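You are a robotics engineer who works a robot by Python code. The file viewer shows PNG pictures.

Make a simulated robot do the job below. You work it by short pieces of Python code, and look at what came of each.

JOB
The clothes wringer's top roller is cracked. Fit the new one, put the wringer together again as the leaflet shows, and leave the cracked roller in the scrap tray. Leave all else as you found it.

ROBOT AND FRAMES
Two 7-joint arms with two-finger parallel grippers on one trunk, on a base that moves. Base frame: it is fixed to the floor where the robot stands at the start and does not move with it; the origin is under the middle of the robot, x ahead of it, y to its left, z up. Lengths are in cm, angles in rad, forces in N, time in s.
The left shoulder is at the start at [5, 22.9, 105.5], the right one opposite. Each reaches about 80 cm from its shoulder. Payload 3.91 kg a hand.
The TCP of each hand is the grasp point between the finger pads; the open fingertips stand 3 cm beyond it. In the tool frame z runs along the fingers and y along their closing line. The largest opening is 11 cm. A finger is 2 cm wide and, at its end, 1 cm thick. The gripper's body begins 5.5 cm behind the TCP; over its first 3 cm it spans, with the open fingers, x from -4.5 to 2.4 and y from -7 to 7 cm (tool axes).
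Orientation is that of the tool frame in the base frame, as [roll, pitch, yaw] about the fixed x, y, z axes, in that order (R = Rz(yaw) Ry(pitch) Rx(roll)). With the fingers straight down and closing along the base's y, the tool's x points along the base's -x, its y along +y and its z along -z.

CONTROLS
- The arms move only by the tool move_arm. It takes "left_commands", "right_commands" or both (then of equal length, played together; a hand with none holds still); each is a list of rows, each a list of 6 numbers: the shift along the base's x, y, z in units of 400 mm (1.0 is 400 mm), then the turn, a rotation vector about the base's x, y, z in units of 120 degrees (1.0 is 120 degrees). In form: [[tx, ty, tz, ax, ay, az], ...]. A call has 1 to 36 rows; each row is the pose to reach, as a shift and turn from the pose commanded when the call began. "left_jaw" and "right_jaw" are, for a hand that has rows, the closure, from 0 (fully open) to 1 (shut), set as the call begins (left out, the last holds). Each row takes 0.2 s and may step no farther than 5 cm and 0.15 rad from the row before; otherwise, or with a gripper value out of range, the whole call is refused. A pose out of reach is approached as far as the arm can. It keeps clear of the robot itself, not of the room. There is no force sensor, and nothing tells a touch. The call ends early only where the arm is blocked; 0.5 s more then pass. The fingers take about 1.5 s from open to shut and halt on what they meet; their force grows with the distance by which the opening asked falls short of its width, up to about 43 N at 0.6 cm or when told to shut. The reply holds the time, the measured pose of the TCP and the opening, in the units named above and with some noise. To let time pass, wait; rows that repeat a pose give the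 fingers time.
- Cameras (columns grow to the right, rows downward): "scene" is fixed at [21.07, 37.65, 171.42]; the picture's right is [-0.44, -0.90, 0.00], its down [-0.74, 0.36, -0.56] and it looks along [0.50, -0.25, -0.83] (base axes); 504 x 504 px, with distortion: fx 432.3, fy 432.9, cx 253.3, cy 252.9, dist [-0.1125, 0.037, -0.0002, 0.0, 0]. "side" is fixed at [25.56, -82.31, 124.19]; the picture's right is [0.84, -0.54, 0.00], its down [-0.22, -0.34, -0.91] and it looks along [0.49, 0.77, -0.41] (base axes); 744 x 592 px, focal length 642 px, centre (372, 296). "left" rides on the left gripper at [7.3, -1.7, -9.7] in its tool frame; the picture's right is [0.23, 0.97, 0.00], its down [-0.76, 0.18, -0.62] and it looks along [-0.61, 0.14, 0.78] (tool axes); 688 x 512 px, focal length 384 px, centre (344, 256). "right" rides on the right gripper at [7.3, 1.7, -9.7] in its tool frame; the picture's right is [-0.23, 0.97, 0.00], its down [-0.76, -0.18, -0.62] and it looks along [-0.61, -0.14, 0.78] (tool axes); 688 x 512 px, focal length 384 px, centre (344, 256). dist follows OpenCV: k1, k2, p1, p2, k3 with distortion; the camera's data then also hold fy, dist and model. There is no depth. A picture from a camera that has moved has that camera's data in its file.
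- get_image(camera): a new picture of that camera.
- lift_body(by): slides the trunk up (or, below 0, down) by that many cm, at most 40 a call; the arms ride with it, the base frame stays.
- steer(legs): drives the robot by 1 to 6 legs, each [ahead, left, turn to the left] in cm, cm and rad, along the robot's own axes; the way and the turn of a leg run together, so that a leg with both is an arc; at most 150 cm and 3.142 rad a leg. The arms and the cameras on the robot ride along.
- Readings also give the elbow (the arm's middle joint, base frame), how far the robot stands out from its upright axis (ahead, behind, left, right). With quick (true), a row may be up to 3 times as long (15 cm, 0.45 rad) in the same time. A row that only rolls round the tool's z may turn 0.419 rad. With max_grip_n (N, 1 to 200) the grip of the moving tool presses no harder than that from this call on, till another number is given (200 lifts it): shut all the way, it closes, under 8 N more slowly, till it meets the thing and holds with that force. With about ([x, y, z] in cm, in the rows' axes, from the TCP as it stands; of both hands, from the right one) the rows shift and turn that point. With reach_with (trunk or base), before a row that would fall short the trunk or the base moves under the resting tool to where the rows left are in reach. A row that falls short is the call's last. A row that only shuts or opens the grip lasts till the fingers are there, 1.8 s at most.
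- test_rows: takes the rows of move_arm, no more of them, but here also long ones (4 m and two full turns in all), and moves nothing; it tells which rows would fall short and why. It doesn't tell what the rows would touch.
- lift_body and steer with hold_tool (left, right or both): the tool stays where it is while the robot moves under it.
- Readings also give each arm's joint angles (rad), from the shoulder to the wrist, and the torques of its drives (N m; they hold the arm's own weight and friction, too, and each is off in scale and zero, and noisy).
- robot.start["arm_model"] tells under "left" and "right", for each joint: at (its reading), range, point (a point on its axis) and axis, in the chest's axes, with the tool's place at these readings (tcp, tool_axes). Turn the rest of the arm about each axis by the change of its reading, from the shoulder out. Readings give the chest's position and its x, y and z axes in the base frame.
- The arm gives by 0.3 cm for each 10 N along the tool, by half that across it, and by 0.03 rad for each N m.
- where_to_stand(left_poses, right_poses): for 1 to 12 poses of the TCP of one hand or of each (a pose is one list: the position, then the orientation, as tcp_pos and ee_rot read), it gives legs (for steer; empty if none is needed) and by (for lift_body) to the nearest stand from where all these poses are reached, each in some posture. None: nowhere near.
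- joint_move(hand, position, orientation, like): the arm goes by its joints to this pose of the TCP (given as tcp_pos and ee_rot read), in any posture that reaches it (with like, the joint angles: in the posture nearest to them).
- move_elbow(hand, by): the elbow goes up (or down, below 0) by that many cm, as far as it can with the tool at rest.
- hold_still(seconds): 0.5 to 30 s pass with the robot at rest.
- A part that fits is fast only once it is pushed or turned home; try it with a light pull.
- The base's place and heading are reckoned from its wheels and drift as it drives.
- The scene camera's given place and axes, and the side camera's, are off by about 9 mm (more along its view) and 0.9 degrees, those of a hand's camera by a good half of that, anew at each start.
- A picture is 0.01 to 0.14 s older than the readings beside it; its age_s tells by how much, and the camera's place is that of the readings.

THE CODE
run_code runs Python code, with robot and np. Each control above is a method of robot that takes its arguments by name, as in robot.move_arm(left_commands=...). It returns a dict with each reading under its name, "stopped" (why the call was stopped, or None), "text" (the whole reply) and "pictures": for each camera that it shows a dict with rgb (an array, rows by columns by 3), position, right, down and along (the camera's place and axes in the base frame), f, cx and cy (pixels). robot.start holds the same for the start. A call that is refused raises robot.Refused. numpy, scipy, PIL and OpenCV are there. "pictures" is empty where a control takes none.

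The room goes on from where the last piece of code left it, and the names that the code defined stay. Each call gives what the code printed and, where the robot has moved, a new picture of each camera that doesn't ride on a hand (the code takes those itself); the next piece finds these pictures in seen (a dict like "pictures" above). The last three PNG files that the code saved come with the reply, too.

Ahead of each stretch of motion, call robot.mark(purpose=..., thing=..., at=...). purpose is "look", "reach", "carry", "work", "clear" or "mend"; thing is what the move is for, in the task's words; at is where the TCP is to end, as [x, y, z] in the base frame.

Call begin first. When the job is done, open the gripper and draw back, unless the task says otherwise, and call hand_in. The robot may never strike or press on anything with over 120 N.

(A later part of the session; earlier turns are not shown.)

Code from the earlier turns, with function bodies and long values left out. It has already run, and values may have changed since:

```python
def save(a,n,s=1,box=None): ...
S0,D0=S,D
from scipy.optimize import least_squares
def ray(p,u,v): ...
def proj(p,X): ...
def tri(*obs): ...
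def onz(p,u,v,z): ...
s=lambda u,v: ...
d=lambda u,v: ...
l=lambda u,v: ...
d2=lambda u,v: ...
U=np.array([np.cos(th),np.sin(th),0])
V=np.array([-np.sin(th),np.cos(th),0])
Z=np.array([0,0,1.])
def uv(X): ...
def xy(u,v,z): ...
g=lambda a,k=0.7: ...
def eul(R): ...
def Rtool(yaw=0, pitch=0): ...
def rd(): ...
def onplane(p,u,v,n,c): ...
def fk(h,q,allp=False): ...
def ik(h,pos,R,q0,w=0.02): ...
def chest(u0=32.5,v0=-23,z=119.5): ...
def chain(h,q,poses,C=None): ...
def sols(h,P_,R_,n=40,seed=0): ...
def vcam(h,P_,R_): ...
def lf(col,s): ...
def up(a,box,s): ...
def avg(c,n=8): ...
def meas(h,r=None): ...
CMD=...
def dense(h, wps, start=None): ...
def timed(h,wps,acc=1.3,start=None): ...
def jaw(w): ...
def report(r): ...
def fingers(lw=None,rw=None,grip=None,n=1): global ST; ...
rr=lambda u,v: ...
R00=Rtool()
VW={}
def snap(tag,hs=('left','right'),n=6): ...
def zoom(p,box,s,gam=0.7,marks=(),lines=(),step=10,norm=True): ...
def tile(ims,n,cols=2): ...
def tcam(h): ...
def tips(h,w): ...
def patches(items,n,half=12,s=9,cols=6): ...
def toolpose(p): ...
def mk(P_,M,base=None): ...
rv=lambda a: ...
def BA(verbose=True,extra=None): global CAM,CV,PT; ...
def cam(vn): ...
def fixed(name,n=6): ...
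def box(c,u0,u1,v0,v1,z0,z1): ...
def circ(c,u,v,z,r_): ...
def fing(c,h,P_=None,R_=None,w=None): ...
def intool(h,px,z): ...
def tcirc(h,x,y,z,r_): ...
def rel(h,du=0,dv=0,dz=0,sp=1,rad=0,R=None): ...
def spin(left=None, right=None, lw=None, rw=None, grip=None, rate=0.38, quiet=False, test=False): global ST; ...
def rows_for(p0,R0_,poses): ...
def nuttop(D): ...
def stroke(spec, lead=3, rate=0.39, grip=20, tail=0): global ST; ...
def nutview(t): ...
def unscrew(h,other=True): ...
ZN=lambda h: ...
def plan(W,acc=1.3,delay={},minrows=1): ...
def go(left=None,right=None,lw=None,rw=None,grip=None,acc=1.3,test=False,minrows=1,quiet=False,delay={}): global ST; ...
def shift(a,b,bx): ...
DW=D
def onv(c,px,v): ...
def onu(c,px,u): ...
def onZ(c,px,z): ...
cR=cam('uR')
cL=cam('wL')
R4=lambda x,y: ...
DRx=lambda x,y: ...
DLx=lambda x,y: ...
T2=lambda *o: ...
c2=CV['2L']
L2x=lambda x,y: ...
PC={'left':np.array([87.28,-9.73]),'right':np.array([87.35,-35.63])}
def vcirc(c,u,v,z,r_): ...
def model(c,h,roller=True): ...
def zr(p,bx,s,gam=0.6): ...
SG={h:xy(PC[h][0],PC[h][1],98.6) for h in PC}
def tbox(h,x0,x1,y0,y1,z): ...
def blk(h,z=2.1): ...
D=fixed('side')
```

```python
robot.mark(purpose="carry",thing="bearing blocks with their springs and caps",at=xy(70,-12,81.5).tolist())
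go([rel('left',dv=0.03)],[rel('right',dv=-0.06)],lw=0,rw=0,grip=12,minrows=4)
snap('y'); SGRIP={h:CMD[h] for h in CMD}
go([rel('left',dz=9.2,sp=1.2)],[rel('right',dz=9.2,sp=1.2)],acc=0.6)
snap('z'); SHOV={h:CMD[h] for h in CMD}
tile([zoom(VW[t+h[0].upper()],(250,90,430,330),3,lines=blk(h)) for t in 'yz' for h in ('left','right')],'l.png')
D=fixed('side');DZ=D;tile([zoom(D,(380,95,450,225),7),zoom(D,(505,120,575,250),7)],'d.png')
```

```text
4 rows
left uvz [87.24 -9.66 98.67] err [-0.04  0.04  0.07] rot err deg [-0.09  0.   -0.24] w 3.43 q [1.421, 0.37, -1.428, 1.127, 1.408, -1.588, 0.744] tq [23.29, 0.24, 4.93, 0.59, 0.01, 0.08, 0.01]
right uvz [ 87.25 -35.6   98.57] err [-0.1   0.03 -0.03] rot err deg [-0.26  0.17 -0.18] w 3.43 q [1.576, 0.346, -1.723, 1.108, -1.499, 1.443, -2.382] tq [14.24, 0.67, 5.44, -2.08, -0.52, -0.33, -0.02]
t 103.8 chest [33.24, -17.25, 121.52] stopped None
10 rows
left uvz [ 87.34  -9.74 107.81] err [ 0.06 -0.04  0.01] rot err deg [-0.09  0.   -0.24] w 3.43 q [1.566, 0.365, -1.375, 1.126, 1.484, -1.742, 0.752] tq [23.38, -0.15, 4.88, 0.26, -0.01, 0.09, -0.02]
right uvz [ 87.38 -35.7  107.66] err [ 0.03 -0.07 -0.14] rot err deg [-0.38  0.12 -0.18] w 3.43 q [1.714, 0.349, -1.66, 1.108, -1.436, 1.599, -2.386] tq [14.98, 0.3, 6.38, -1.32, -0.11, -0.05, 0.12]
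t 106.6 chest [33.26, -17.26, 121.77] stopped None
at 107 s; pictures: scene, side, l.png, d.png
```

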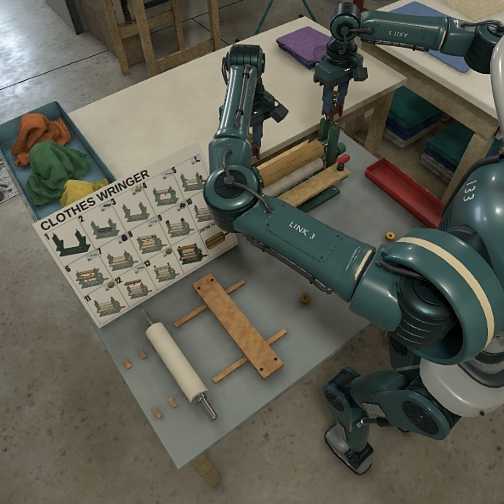

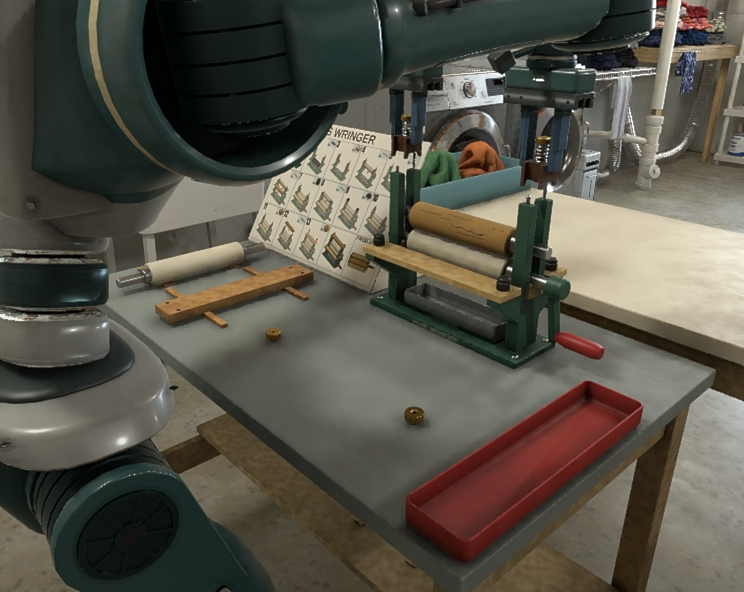

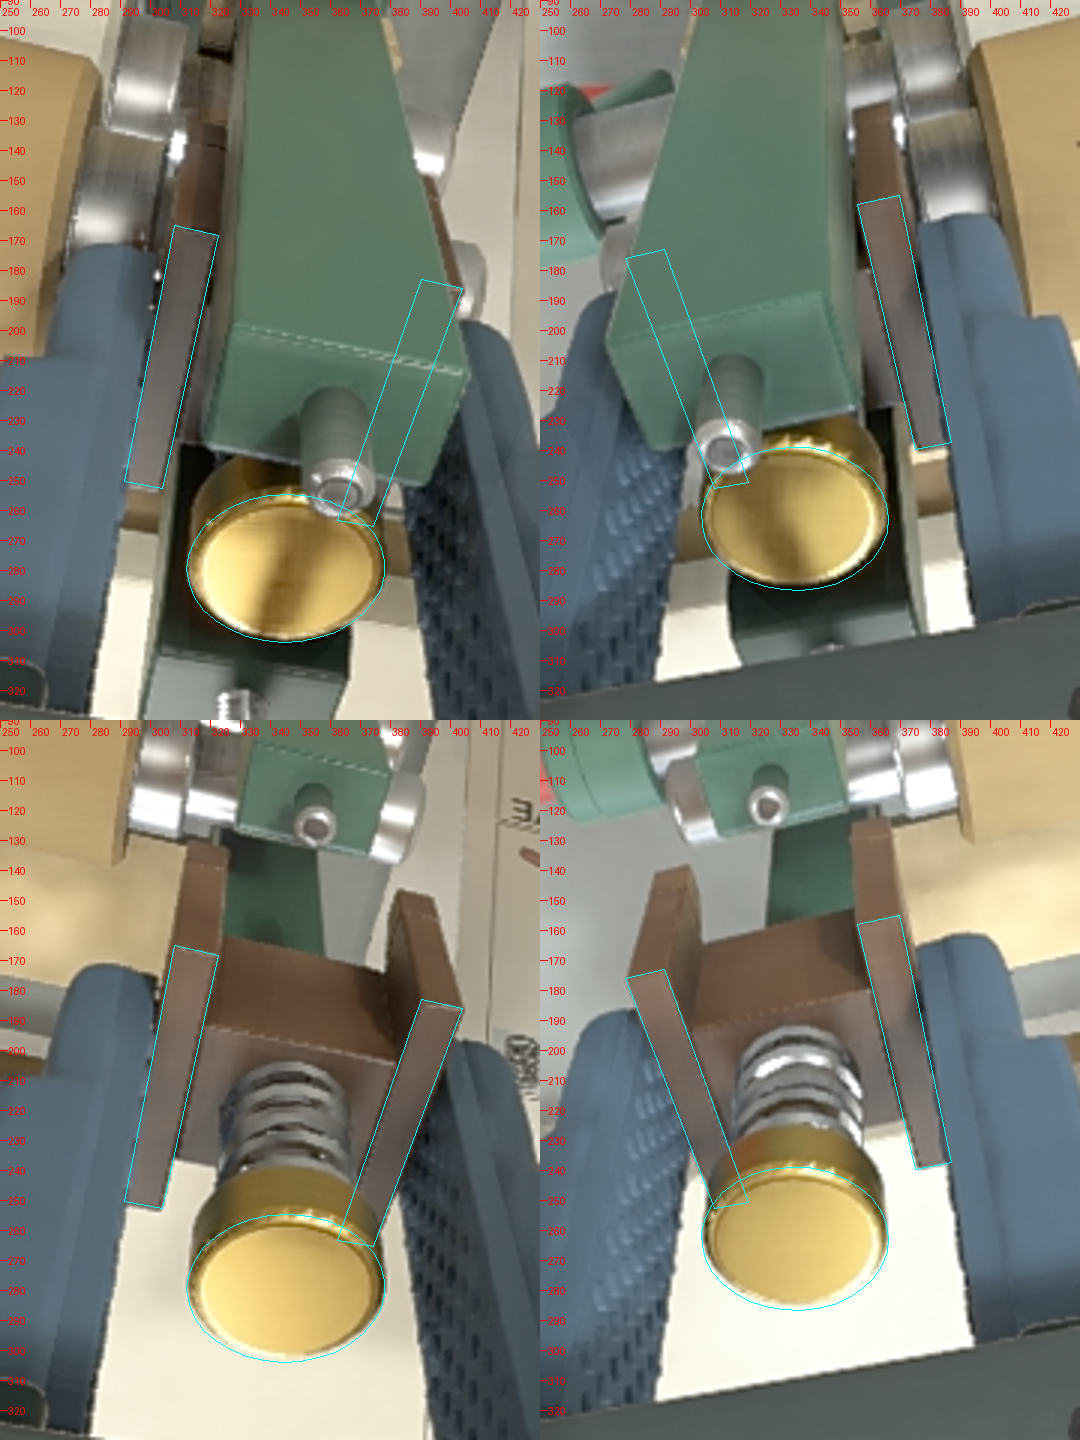

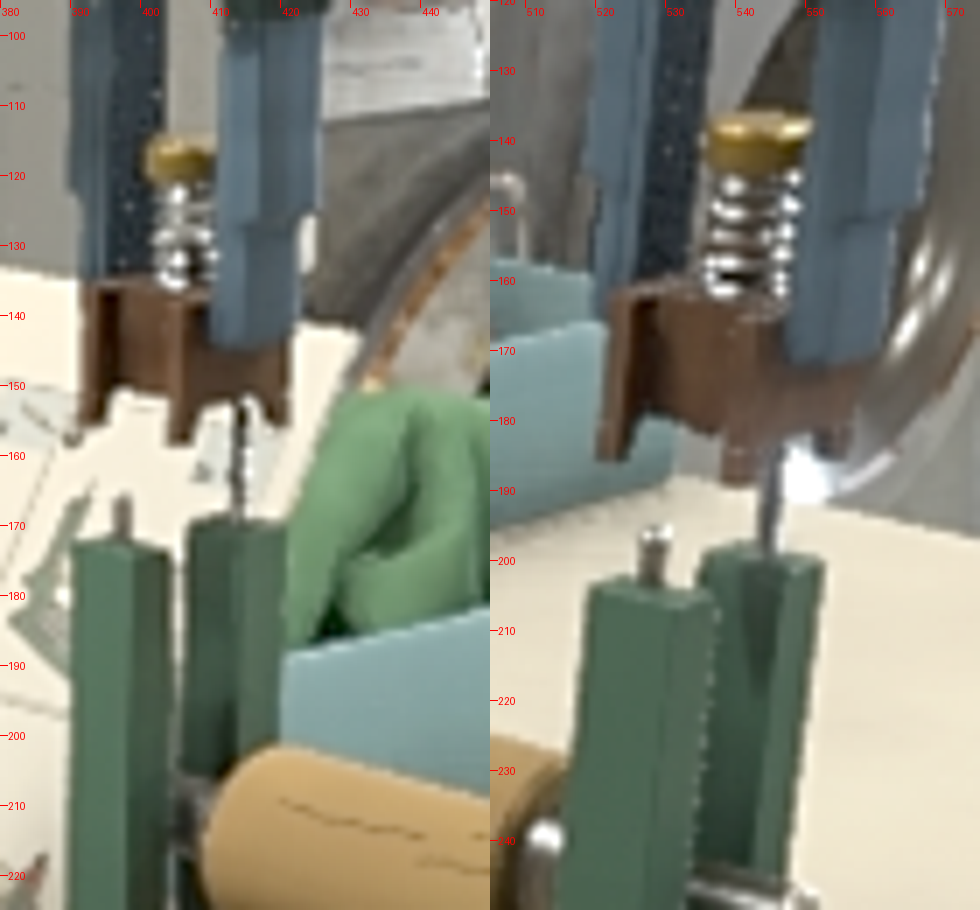

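```python
def blk3(c,P_,R_,zb=5.5,zt=2.1):
    L=[]
    for y0,y1 in ((1.2,1.7),(-1.7,-1.2)):
        for z in (zt,zb): L.append([proj(c,P_+R_@np.array([x,y,z])) for x,y in ((-1.85,y0),(1.85,y0),(1.85,y1),(-1.85,y1),(-1.85,y0))])
    return L
I3=np.eye(3)
tile([zoom(VW['z'+h[0].upper()],(270,110,420,200),5,lines=blk3(tcam(h),np.zeros(3),I3)) for h in ('left','right')]+[zoom(DZ,(380,120,440,170),9,lines=blk3(DZ,*CMD['left'])),zoom(DZ,(510,145,570,195),9,lines=blk3(DZ,*CMD['right']))],'l.png')
tile([zoom(D0,(520,260,620,380),5),zoom(DW,(520,260,620,380),5),zoom(fixed('side'),(520,260,620,380),5)],'d.png',3)
```

```text
at 107 s; pictures: l.png, d.png
```

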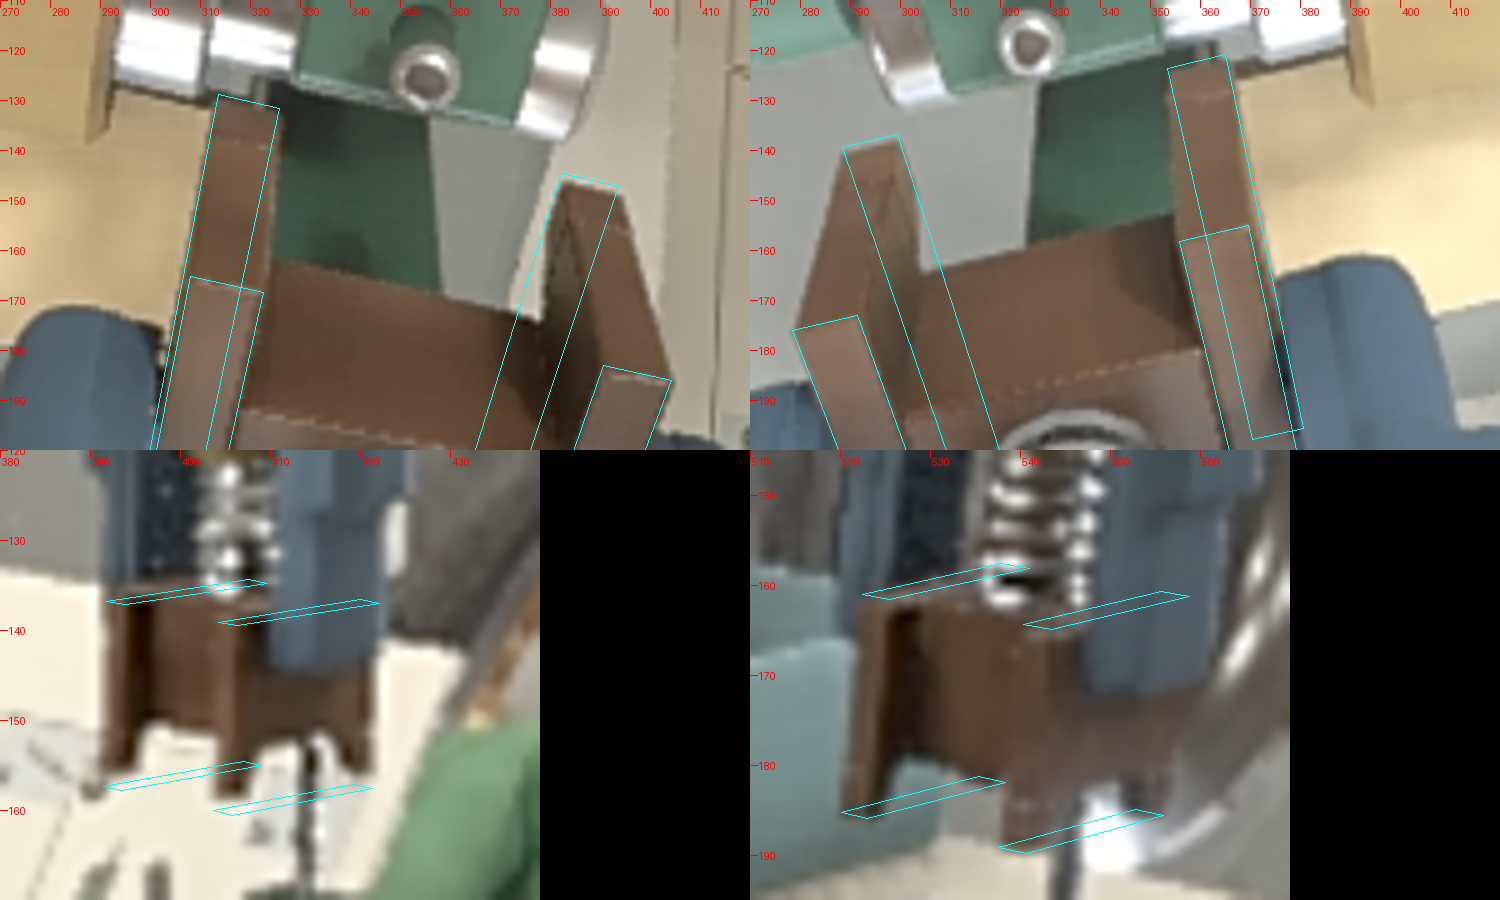

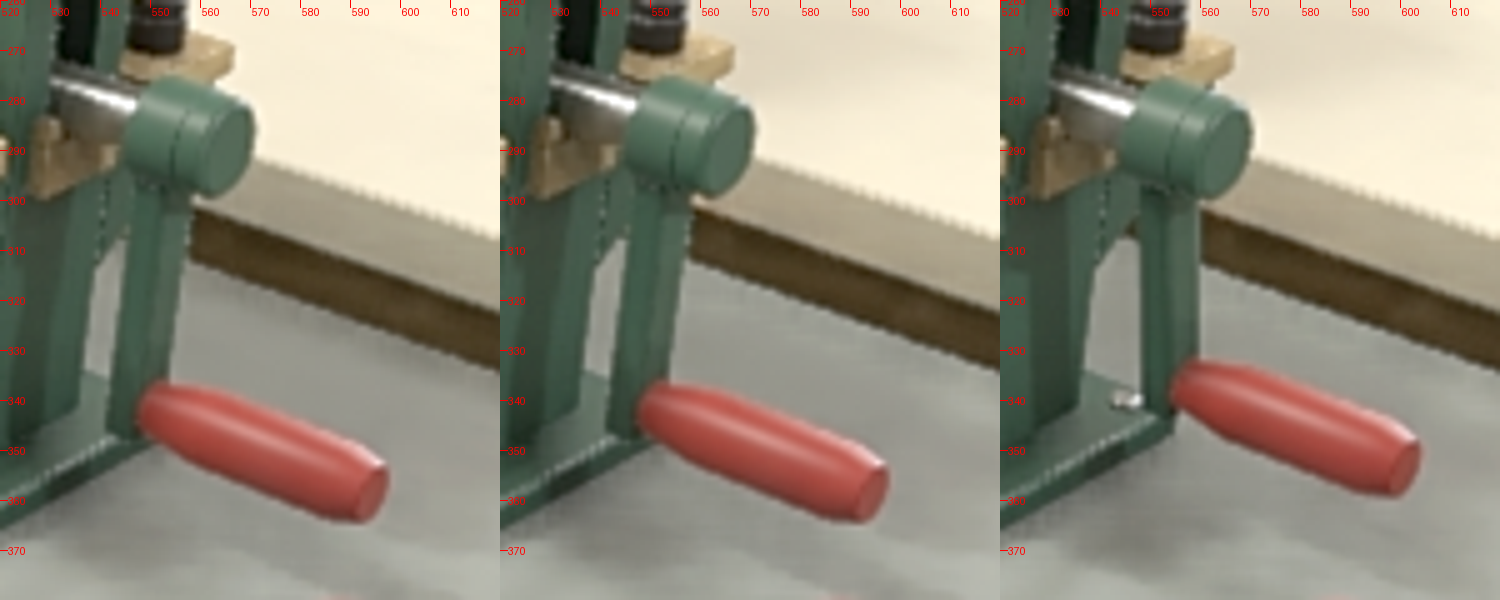

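```python
SP={'left':xy(70,-11.5,81.35),'right':xy(70,-34.5,81.35)}
W={}
for h in CMD:
    u,v,z=uv(CMD[h][0]); u2,v2,z2=uv(SP[h])
    W[h]=[(xy(75,(v+v2)/2,107.8),R00,3,6),(xy(u2,v2,92),R00,3,4),(xy(u2,v2,z2+1.2),R00,2.5),(SP[h],R00,0.5)]
PS=go(W['left'],W['right'],acc=0.7,test=True); print([uv(p).round(1).tolist() for p,_ in PS['left']])
go(W['left'],W['right'],acc=0.7)
snap('A')
tile([zoom(VW['A'+h[0].upper()],(250,90,430,330),3.5,lines=blk(h)) for h in ('left','right')],'l.png')
```

```text
19 rows every row is in reach
[[86.9, -9.7, 107.8], [85.8, -9.8, 107.8], [84.1, -9.9, 107.8], [81.7, -10.1, 107.8], [78.9, -10.3, 107.6], [76.2, -10.6, 106.5], [74.2, -10.8, 104.4], [73.1, -10.9, 101.7], [72.2, -11.1, 99.0], [71.3, -11.3, 96.2], [70.6, -11.4, 93.5], [70.2, -11.5, 90.8], [70.0, -11.5, 88.3], [70.0, -11.5, 85.9], [70.0, -11.5, 84.0], [70.0, -11.5, 82.8], [70.0, -11.5, 82.2], [70.0, -11.5, 81.7], [70.0, -11.5, 81.4]]
19 rows
left uvz [ 69.9  -11.57  81.29] err [-0.1  -0.07 -0.06] rot err deg [-0.09  0.   -0.24] w 3.43 q [1.061, 0.574, -1.613, 1.724, 1.089, -1.332, 1.216] tq [16.05, 0.61, 4.8, 2.64, -0.08, 0.1, 0.03]
right uvz [ 70.06 -34.39  81.48] err [0.06 0.11 0.13] rot err deg [-0.03  0.06 -0.12] w 3.43 q [1.306, 0.529, -1.927, 1.717, -1.895, 1.136, -1.84] tq [10.37, -0.02, 5.21, 0.44, -0.17, -0.3, 0.0]
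t 110.9 chest [33.29, -17.25, 121.57] stopped None
at 111 s; pictures: scene, side, l.png
```

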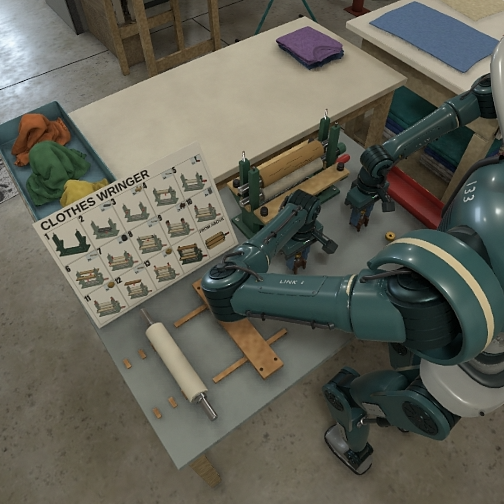

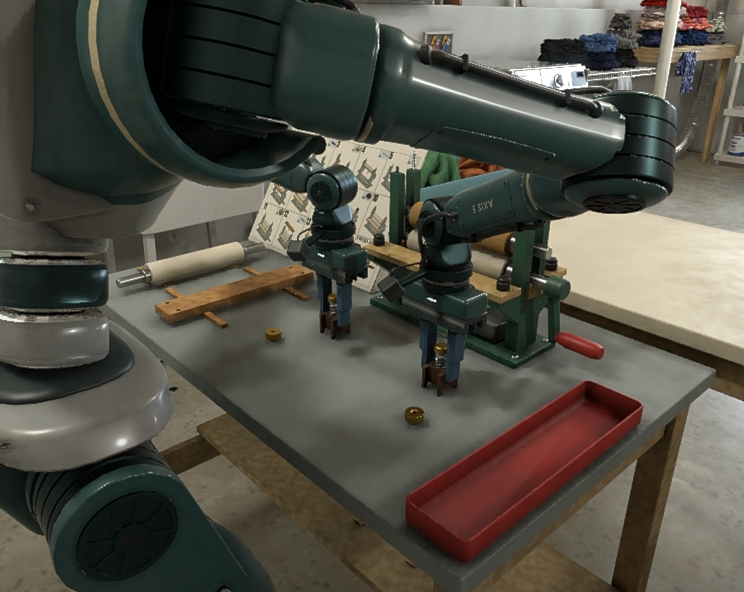

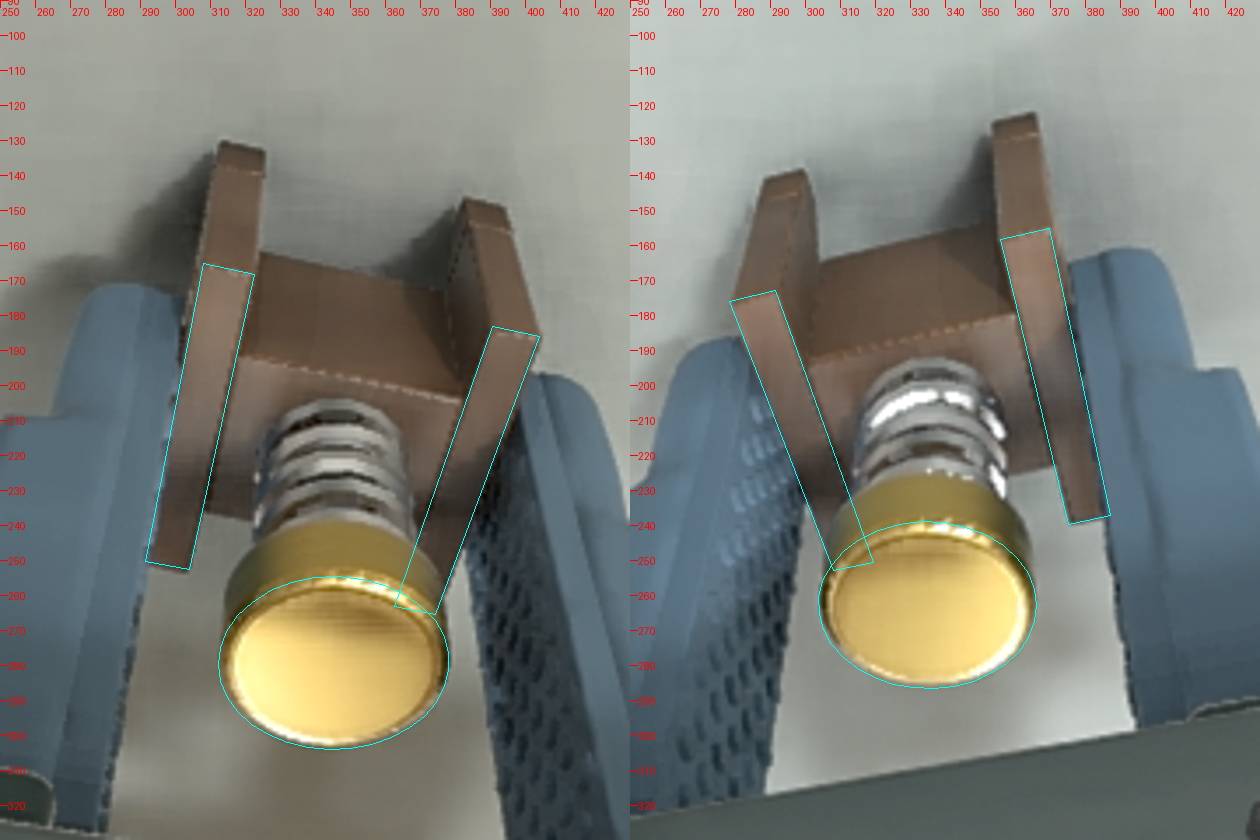

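```python
robot.mark(purpose="clear",thing="bearing blocks with their springs and caps",at=SP['left'].tolist())
fingers(5.0,5.0)
snap('B')
tile([zoom(VW['B'+h[0].upper()],(250,90,430,330),3,lines=blk(h)) for h in ('left','right')],'l.png')
def ucirc(c,u,v,z,r_): return [[proj(c,xy(u,v+r_*np.cos(a),z+r_*np.sin(a))) for a in np.linspace(0,2*np.pi,33)]]
def rollm(c,u,v,z):
    L=[]
    for s_ in (-1,1): L+=ucirc(c,u+s_*9.95,v,z,2.25)+ucirc(c,u+s_*11.1,v,z,1.4)+ucirc(c,u+s_*16.05,v,z,0.9)
    return L
NRc=(65.8,27.3,78.3)
tile([zoom(CV['1L'],(440,10,580,230),4,lines=rollm(CV['1L'],*NRc)),zoom(CV['0L'],(360,140,460,345),4,lines=rollm(CV['0L'],*NRc))],'r.png')
def rect(c,u0,u1,v0,v1,z): return [[proj(c,xy(u,v,z)) for u,v in ((u0,v0),(u1,v0),(u1,v1),(u0,v1),(u0,v0))]]
TR=(47.8,82.6,-58.0,-49.4,79.2)
S1=fixed('scene')
tile([zoom(CV['D'],(395,370,655,570),3,lines=rect(CV['D'],*TR)),zoom(CV['1R'],(130,0,300,200),3,lines=rect(CV['1R'],*TR)),zoom(CV['D'],(105,230,275,300),4.5,lines=rollm(CV['D'],*NRc)),zoom(CV['S'],(355,150,475,250),6,lines=rect(CV['S'],*TR))],'d.png')
```

```text
left uvz [ 69.88 -11.58  81.29] err [-0.12 -0.08 -0.06] rot err deg [-0.09  0.   -0.24] w 5.03 q [1.061, 0.574, -1.613, 1.726, 1.089, -1.332, 1.216] tq [17.08, 0.76, 4.74, 2.26, -0.01, 0.03, 0.0]
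right uvz [ 70.09 -34.45  81.21] err [ 0.09  0.05 -0.14] rot err deg [-0.03  0.06 -0.12] w 5.04 q [1.302, 0.527, -1.929, 1.714, -1.897, 1.133, -1.838] tq [10.75, 0.24, 6.22, 1.07, -0.12, -0.05, 0.02]
t 111.4 chest [33.31, -17.24, 121.55] stopped None
at 111 s; pictures: scene, side, l.png, r.png, d.png
```

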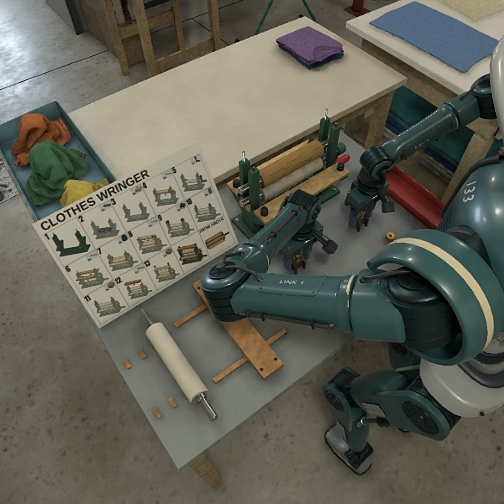

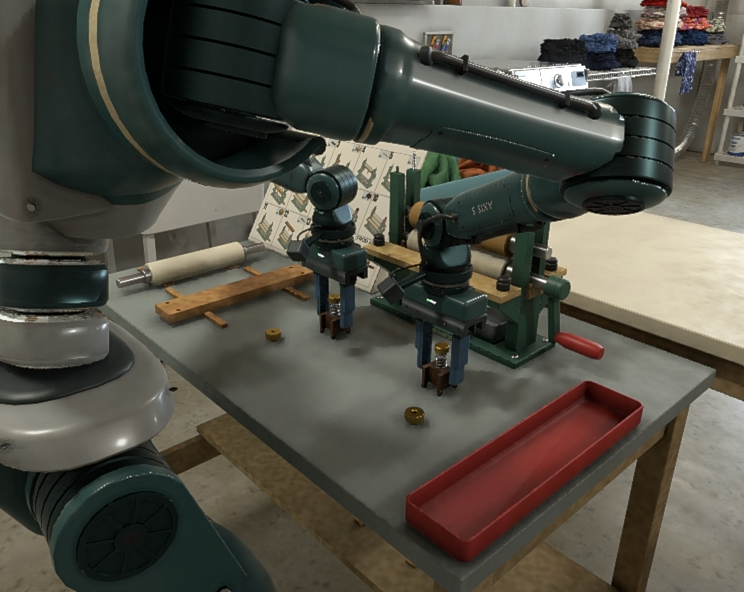

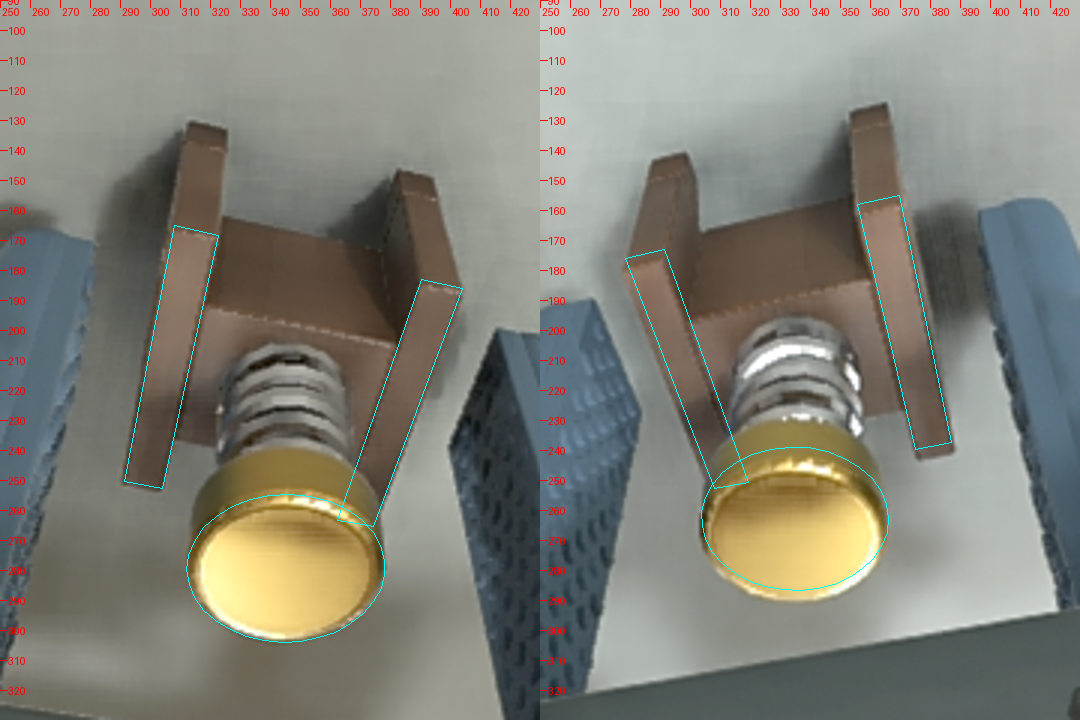

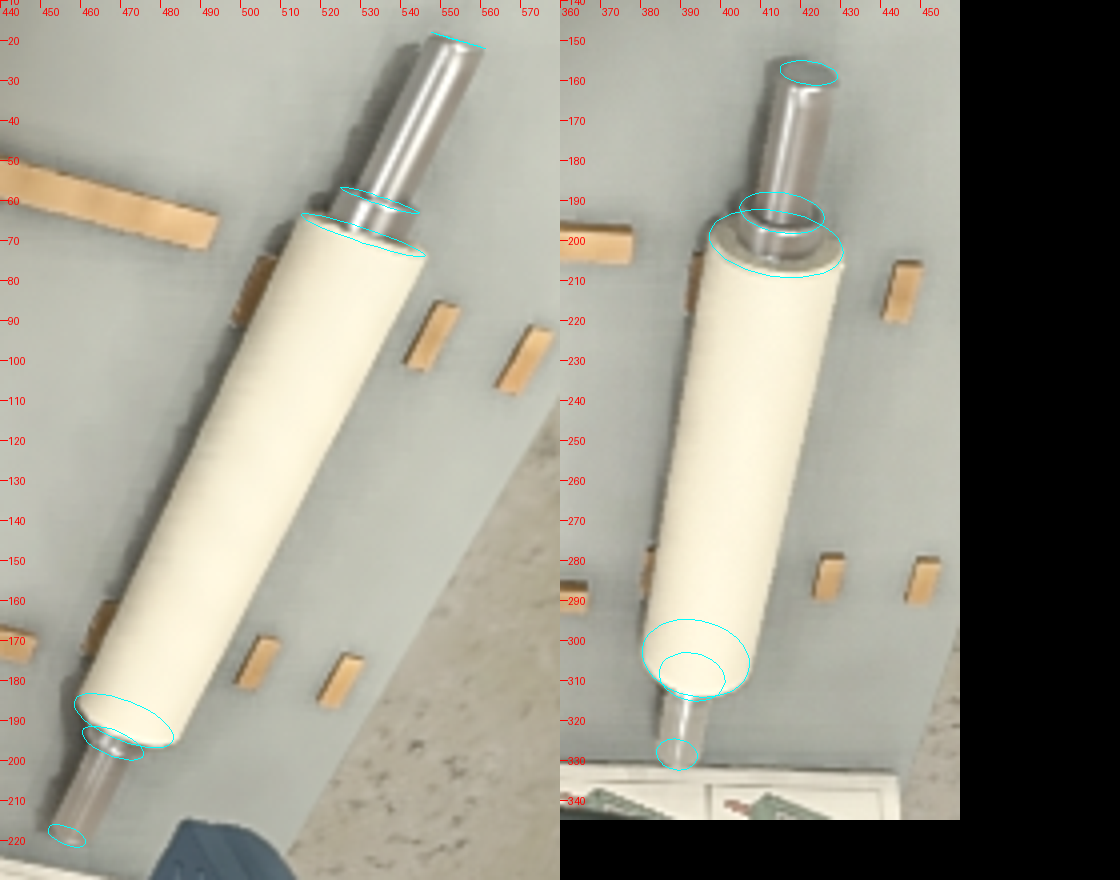

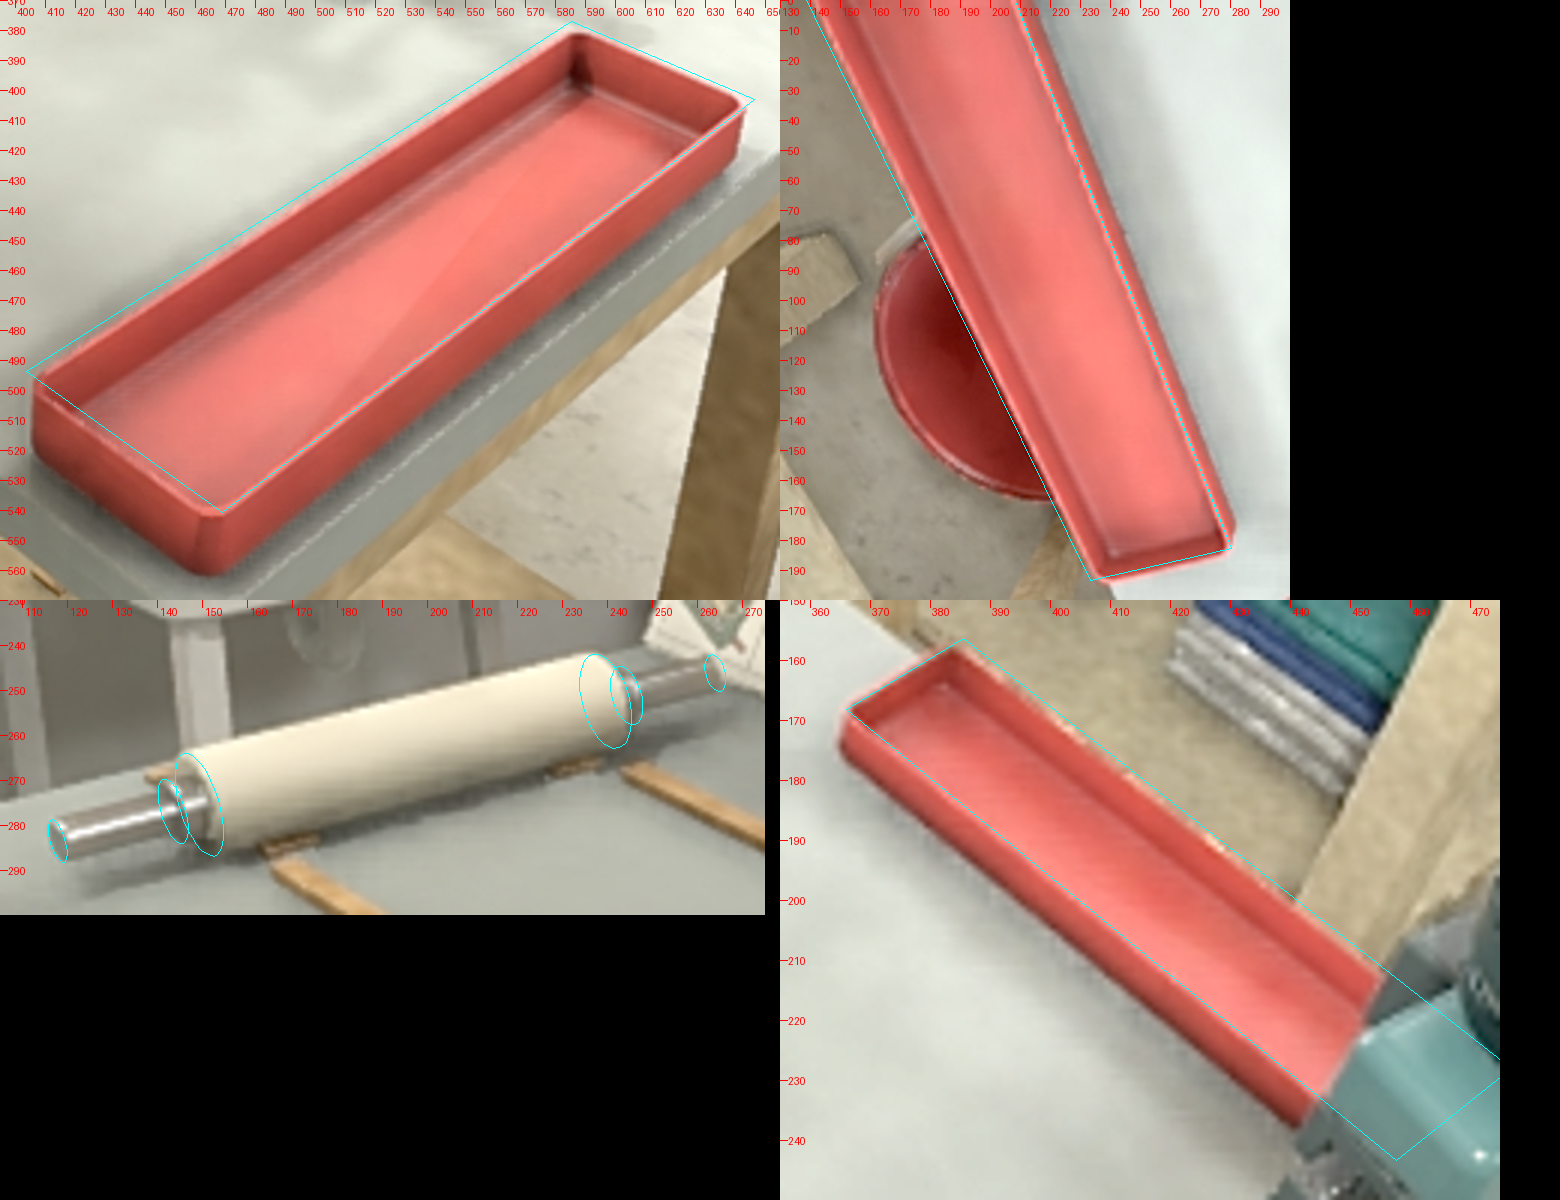

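```python
RC=np.array([87.31,-22.68,93.05])
RR=Rtool(-90+0.15)
wl=[(xy(70,-11.5,89.5),R00,2.5,2),(xy(67,8,96),R00,4.2,6),(xy(65.85,27.3,93),R00,4.2)]
wr=[(xy(70,-34.5,90),R00,2.5,2),(xy(73,-28,103),Rtool(-50),4,6),(xy(RC[0],RC[1],103),RR,4,3.5),(xy(RC[0],RC[1],95.15),RR,2)]
go(wl,wr,test=True)
robot.mark(purpose="reach",thing="cracked roller",at=xy(RC[0],RC[1],95.15).tolist())
go(wl,wr,lw=6.6,rw=6.6)
snap('C')
c=cam('CL'); zoom(c,(200,0,520,340),3,lines=rollm(c,65.85,27.3,78.3)).save('l.png')
def rollv(c,u,v,z):
    L=[]
    for s_ in (-1,1): L+=vcirc(c,u,v+s_*9.95,z,2.25)+vcirc(c,u,v+s_*11.1,z,1.4)+vcirc(c,u,v+s_*16.05,z,0.9)
    return L
c=cam('CR'); zoom(c,(100,0,560,340),2.4,lines=vcirc(c,RC[0],RC[1],RC[2],2.25)+vcirc(c,RC[0],RC[1]+5,RC[2],2.25)).save('r.png')
```

```text
21 rows every row is in reach
21 rows
left uvz [65.79 27.34 93.05] err [-0.06  0.04  0.05] rot err deg [-0.09  0.   -0.24] w 6.63 q [1.147, 1.545, -1.44, 1.728, 1.517, -1.283, 0.187] tq [8.93, 3.35, 5.29, 0.35, -0.07, 0.0, -0.01]
right uvz [ 87.48 -22.75  95.06] err [ 0.17 -0.07 -0.09] rot err deg [ 0.17  0.03 -0.07] w 6.61 q [1.484, -0.04, -1.702, 0.757, -1.536, 1.421, -0.773] tq [14.56, -0.77, 5.12, -1.42, -0.1, -0.21, -0.07]
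t 116.1 chest [33.35, -17.31, 121.53] stopped None
at 116 s; pictures: scene, side, l.png, r.png
```

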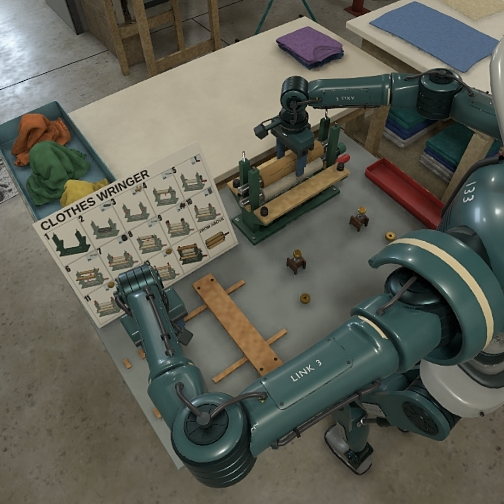

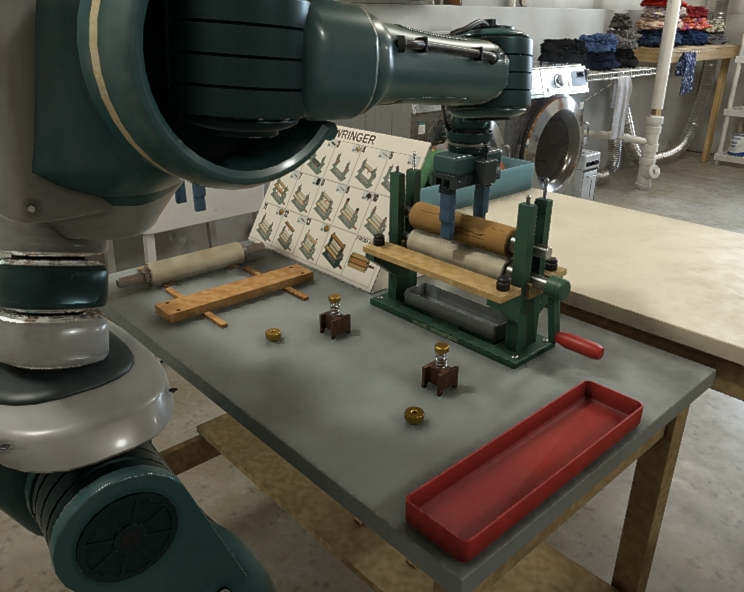

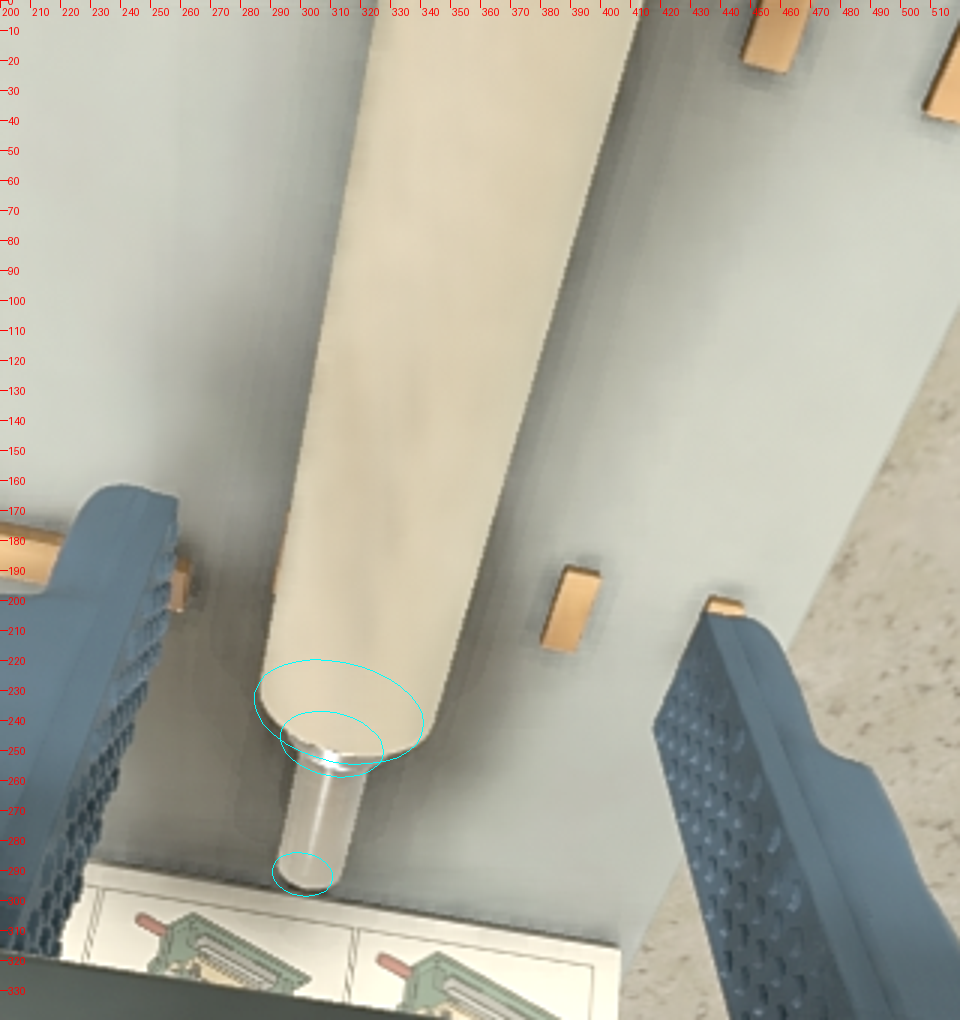

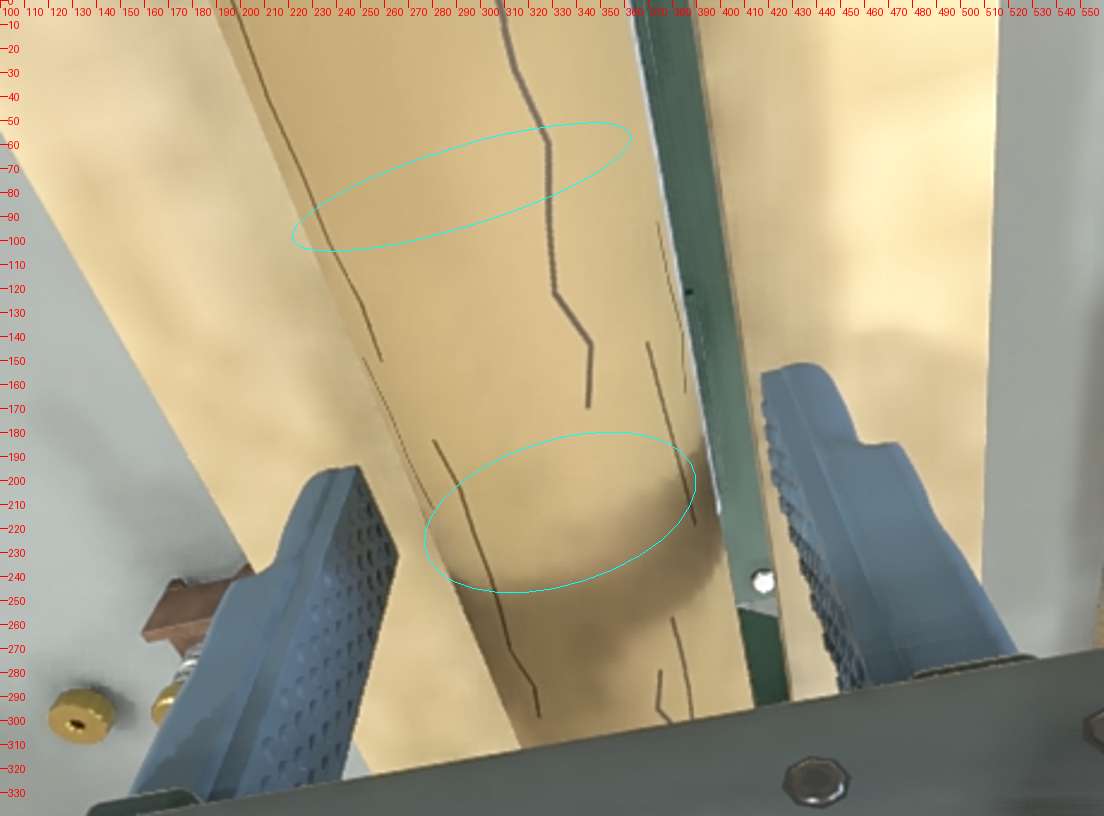

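```python
from scipy.ndimage import gaussian_filter, map_coordinates
def edge_row(img,y,x0,x1):
    a=gaussian_filter(img.astype(float),(1.5,0.8,0))[y,x0:x1]; gr=np.linalg.norm(np.gradient(a,axis=0),axis=1)
    i=int(np.argmax(gr[1:-1]))+1; dd=(gr[i-1]-gr[i+1])/(2*(gr[i-1]-2*gr[i]+gr[i+1]))
    return x0+i+dd+0.5,y+0.5
def fitcyl(c,pts_,P0,ax,free_r=True,r0=2.25):
    ax=np.array(ax,float); side=np.cross(Z,ax)
    def f(x):
        Pp=P0+side*x[0]+Z*(0 if free_r else x[2]); a=rv([0,0,x[1]])@ax; res=[]
        for px in pts_:
            o,dd=ray(c,*px); n=np.cross(dd,a); n/=np.linalg.norm(n); res.append(abs((Pp-o)@n)-(r0+(x[2] if free_r else 0)))
        return res
    s=least_squares(f,[0,0,0],loss='soft_l1',f_scale=0.03); return s.x[0],np.degrees(s.x[1]),s.x[2],np.std(s.fun)
c=cam('CL'); E=[]
for y in range(10,166,8):
    xl=325-(y/230)*39; xr=415-(y/240)*70
    E+=[edge_row(c['rgb'],y,int(xl)-5,int(xl)+6),edge_row(c['rgb'],y,int(xr)-5,int(xr)+6)]
print('new',fitcyl(c,E,xy(65.85,27.3,78.3),U),fitcyl(c,E,xy(65.85,27.3,78.3),U,False))
ims=[zoom(c,(270,200,370,310),7,marks=E,lines=rollm(c,65.7,27.45,78.3)),zoom(c,(270,200,370,310),7)]
tile(ims,'l.png')
c=cam('CR'); E=[]
for y in range(10,300,12):
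    xl=187+(y/310)*130; xr=362+(y/290)*49
    E+=[edge_row(c['rgb'],y,int(xl)-5,int(xl)+6),edge_row(c['rgb'],y,int(xr)-5,int(xr)+4)]
print('old',fitcyl(c,E,xy(*RC),V))
print(uv(c['tool'][0]),uv(cam('CL')['tool'][0]))
```

```text
new (np.float64(0.16011847565346146), np.float64(-0.03802762721374191), np.float64(0.040889834400324475), np.float64(0.004107561160563965)) (np.float64(0.12533180105900057), np.float64(-0.03800093379388616), np.float64(0.440259980156861), np.float64(0.0040342357561366825))
old (np.float64(-0.24824920791449948), np.float64(-0.008443682200244178), np.float64(0.046013252230893746), np.float64(0.04222314927453702))
[ 87.46 -22.69  95.09] [65.8  27.38 93.05]
at 116 s; pictures: l.png
```

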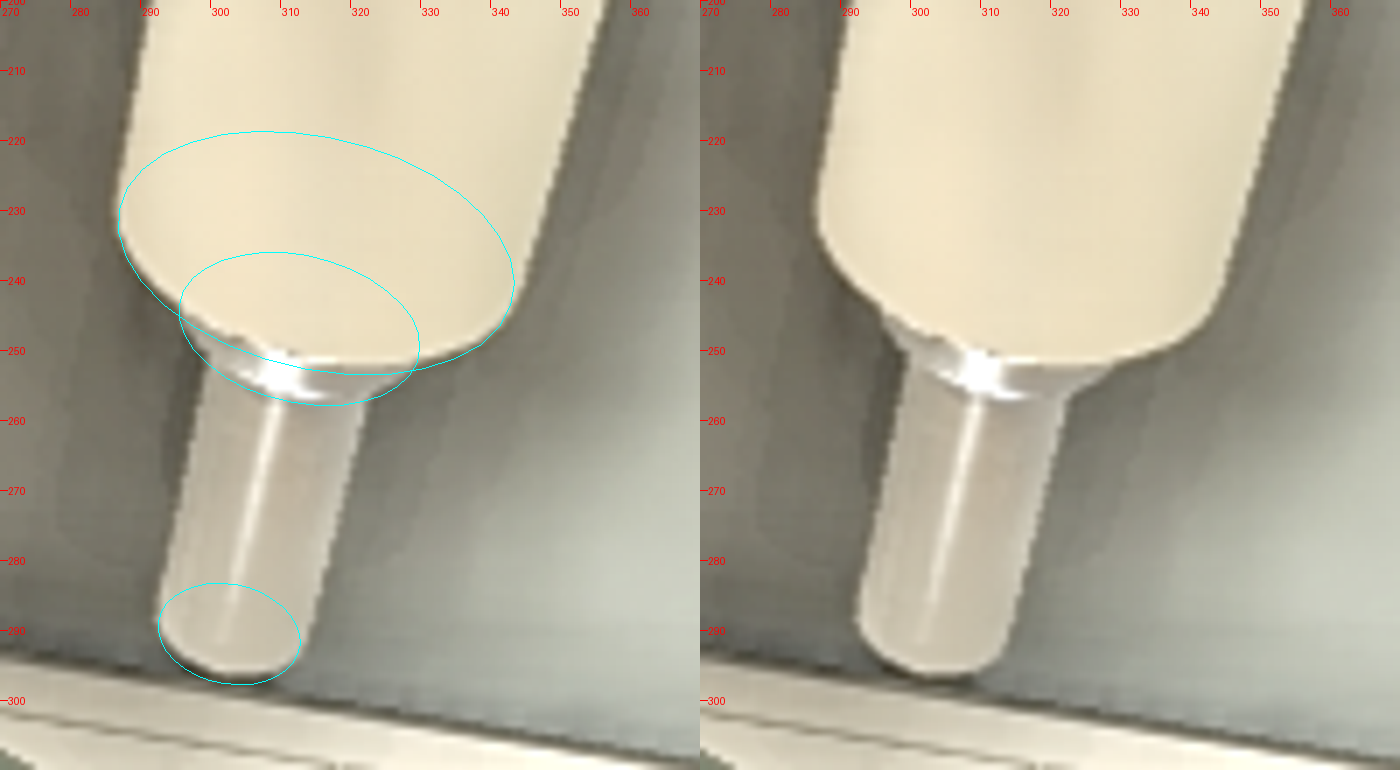

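```python
NG=xy(65.67,27.44,79.85)
robot.mark(purpose="reach",thing="new roller",at=NG.tolist())
go([(NG+[0,0,5],R00,3,1),(NG,Rtool(0.15),2)],[rel('right',du=0.08)],rw=0,grip=40)
snap('E')
fingers(lw=0,grip=40)
snap('F')
robot.mark(purpose="carry",thing="cracked roller",at=xy(65.05,-53.45,80.7).tolist())
go([rel('left',dz=14,sp=2)],[rel('right',du=-0.12,dz=2,sp=1,rad=0.5),rel('right',du=-0.12,dz=12.5,sp=1.8)],acc=0.8)
snap('G')
D=fixed('side');DG=D
zoom(D,(370,90,590,290),5).save('d.png')
tile([zoom(VW[t],(150,0,540,340),1.6,step=50) for t in ('FL','GL','FR','GR')],'l.png')
```

```text
7 rows
left uvz [65.63 27.42 79.69] err [-0.04 -0.02 -0.16] rot err deg [-0.03 -0.    0.13] w 6.63 q [0.988, 1.354, -1.639, 1.496, 1.482, -0.927, 0.18] tq [10.36, 4.14, 4.61, -0.41, 0.03, -0.07, 0.04]
right uvz [ 87.34 -22.82  94.98] err [-0.05 -0.14 -0.17] rot err deg [ 0.06 -0.43 -0.07] w 4.52 q [1.48, -0.033, -1.707, 0.775, -1.545, 1.407, -0.761] tq [14.41, -1.61, 5.44, 0.07, 0.47, 0.07, 0.08]
t 118.0 chest [33.34, -17.25, 121.69] stopped None
left uvz [65.58 27.35 79.7 ] err [-0.09 -0.09 -0.15] rot err deg [-0.03  0.11  0.13] w 4.53 q [0.986, 1.356, -1.637, 1.499, 1.48, -0.927, 0.183] tq [10.94, 5.49, 4.2, -1.66, -0.26, -0.01, -0.11]
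right uvz [ 87.34 -22.82  94.98] err [-0.05 -0.14 -0.17] rot err deg [ 0.06 -0.26 -0.13] w 4.52 q [1.48, -0.035, -1.707, 0.771, -1.543, 1.408, -0.763] tq [14.07, -1.55, 5.73, -0.11, 0.43, -0.08, 0.03]
t 119.1 chest [33.35, -17.26, 121.69] stopped None
10 rows
left uvz [65.62 27.49 93.9 ] err [-0.05  0.05  0.05] rot err deg [0.09 0.11 0.01] w 4.53 q [1.159, 1.564, -1.433, 1.747, 1.517, -1.3, 0.194] tq [12.16, 4.35, 7.26, -0.29, -0.02, 0.05, -0.06]
right uvz [ 87.25 -22.65 107.43] err [-0.02  0.03 -0.22] rot err deg [-0.11  0.21 -0.13] w 4.52 q [1.681, -0.016, -1.618, 0.808, -1.456, 1.614, -0.75] tq [19.4, 1.44, 6.68, -1.5, -0.14, -0.18, 0.04]
t 122.3 chest [33.46, -17.15, 121.8] stopped None
at 122 s; pictures: scene, side, d.png, l.png
```

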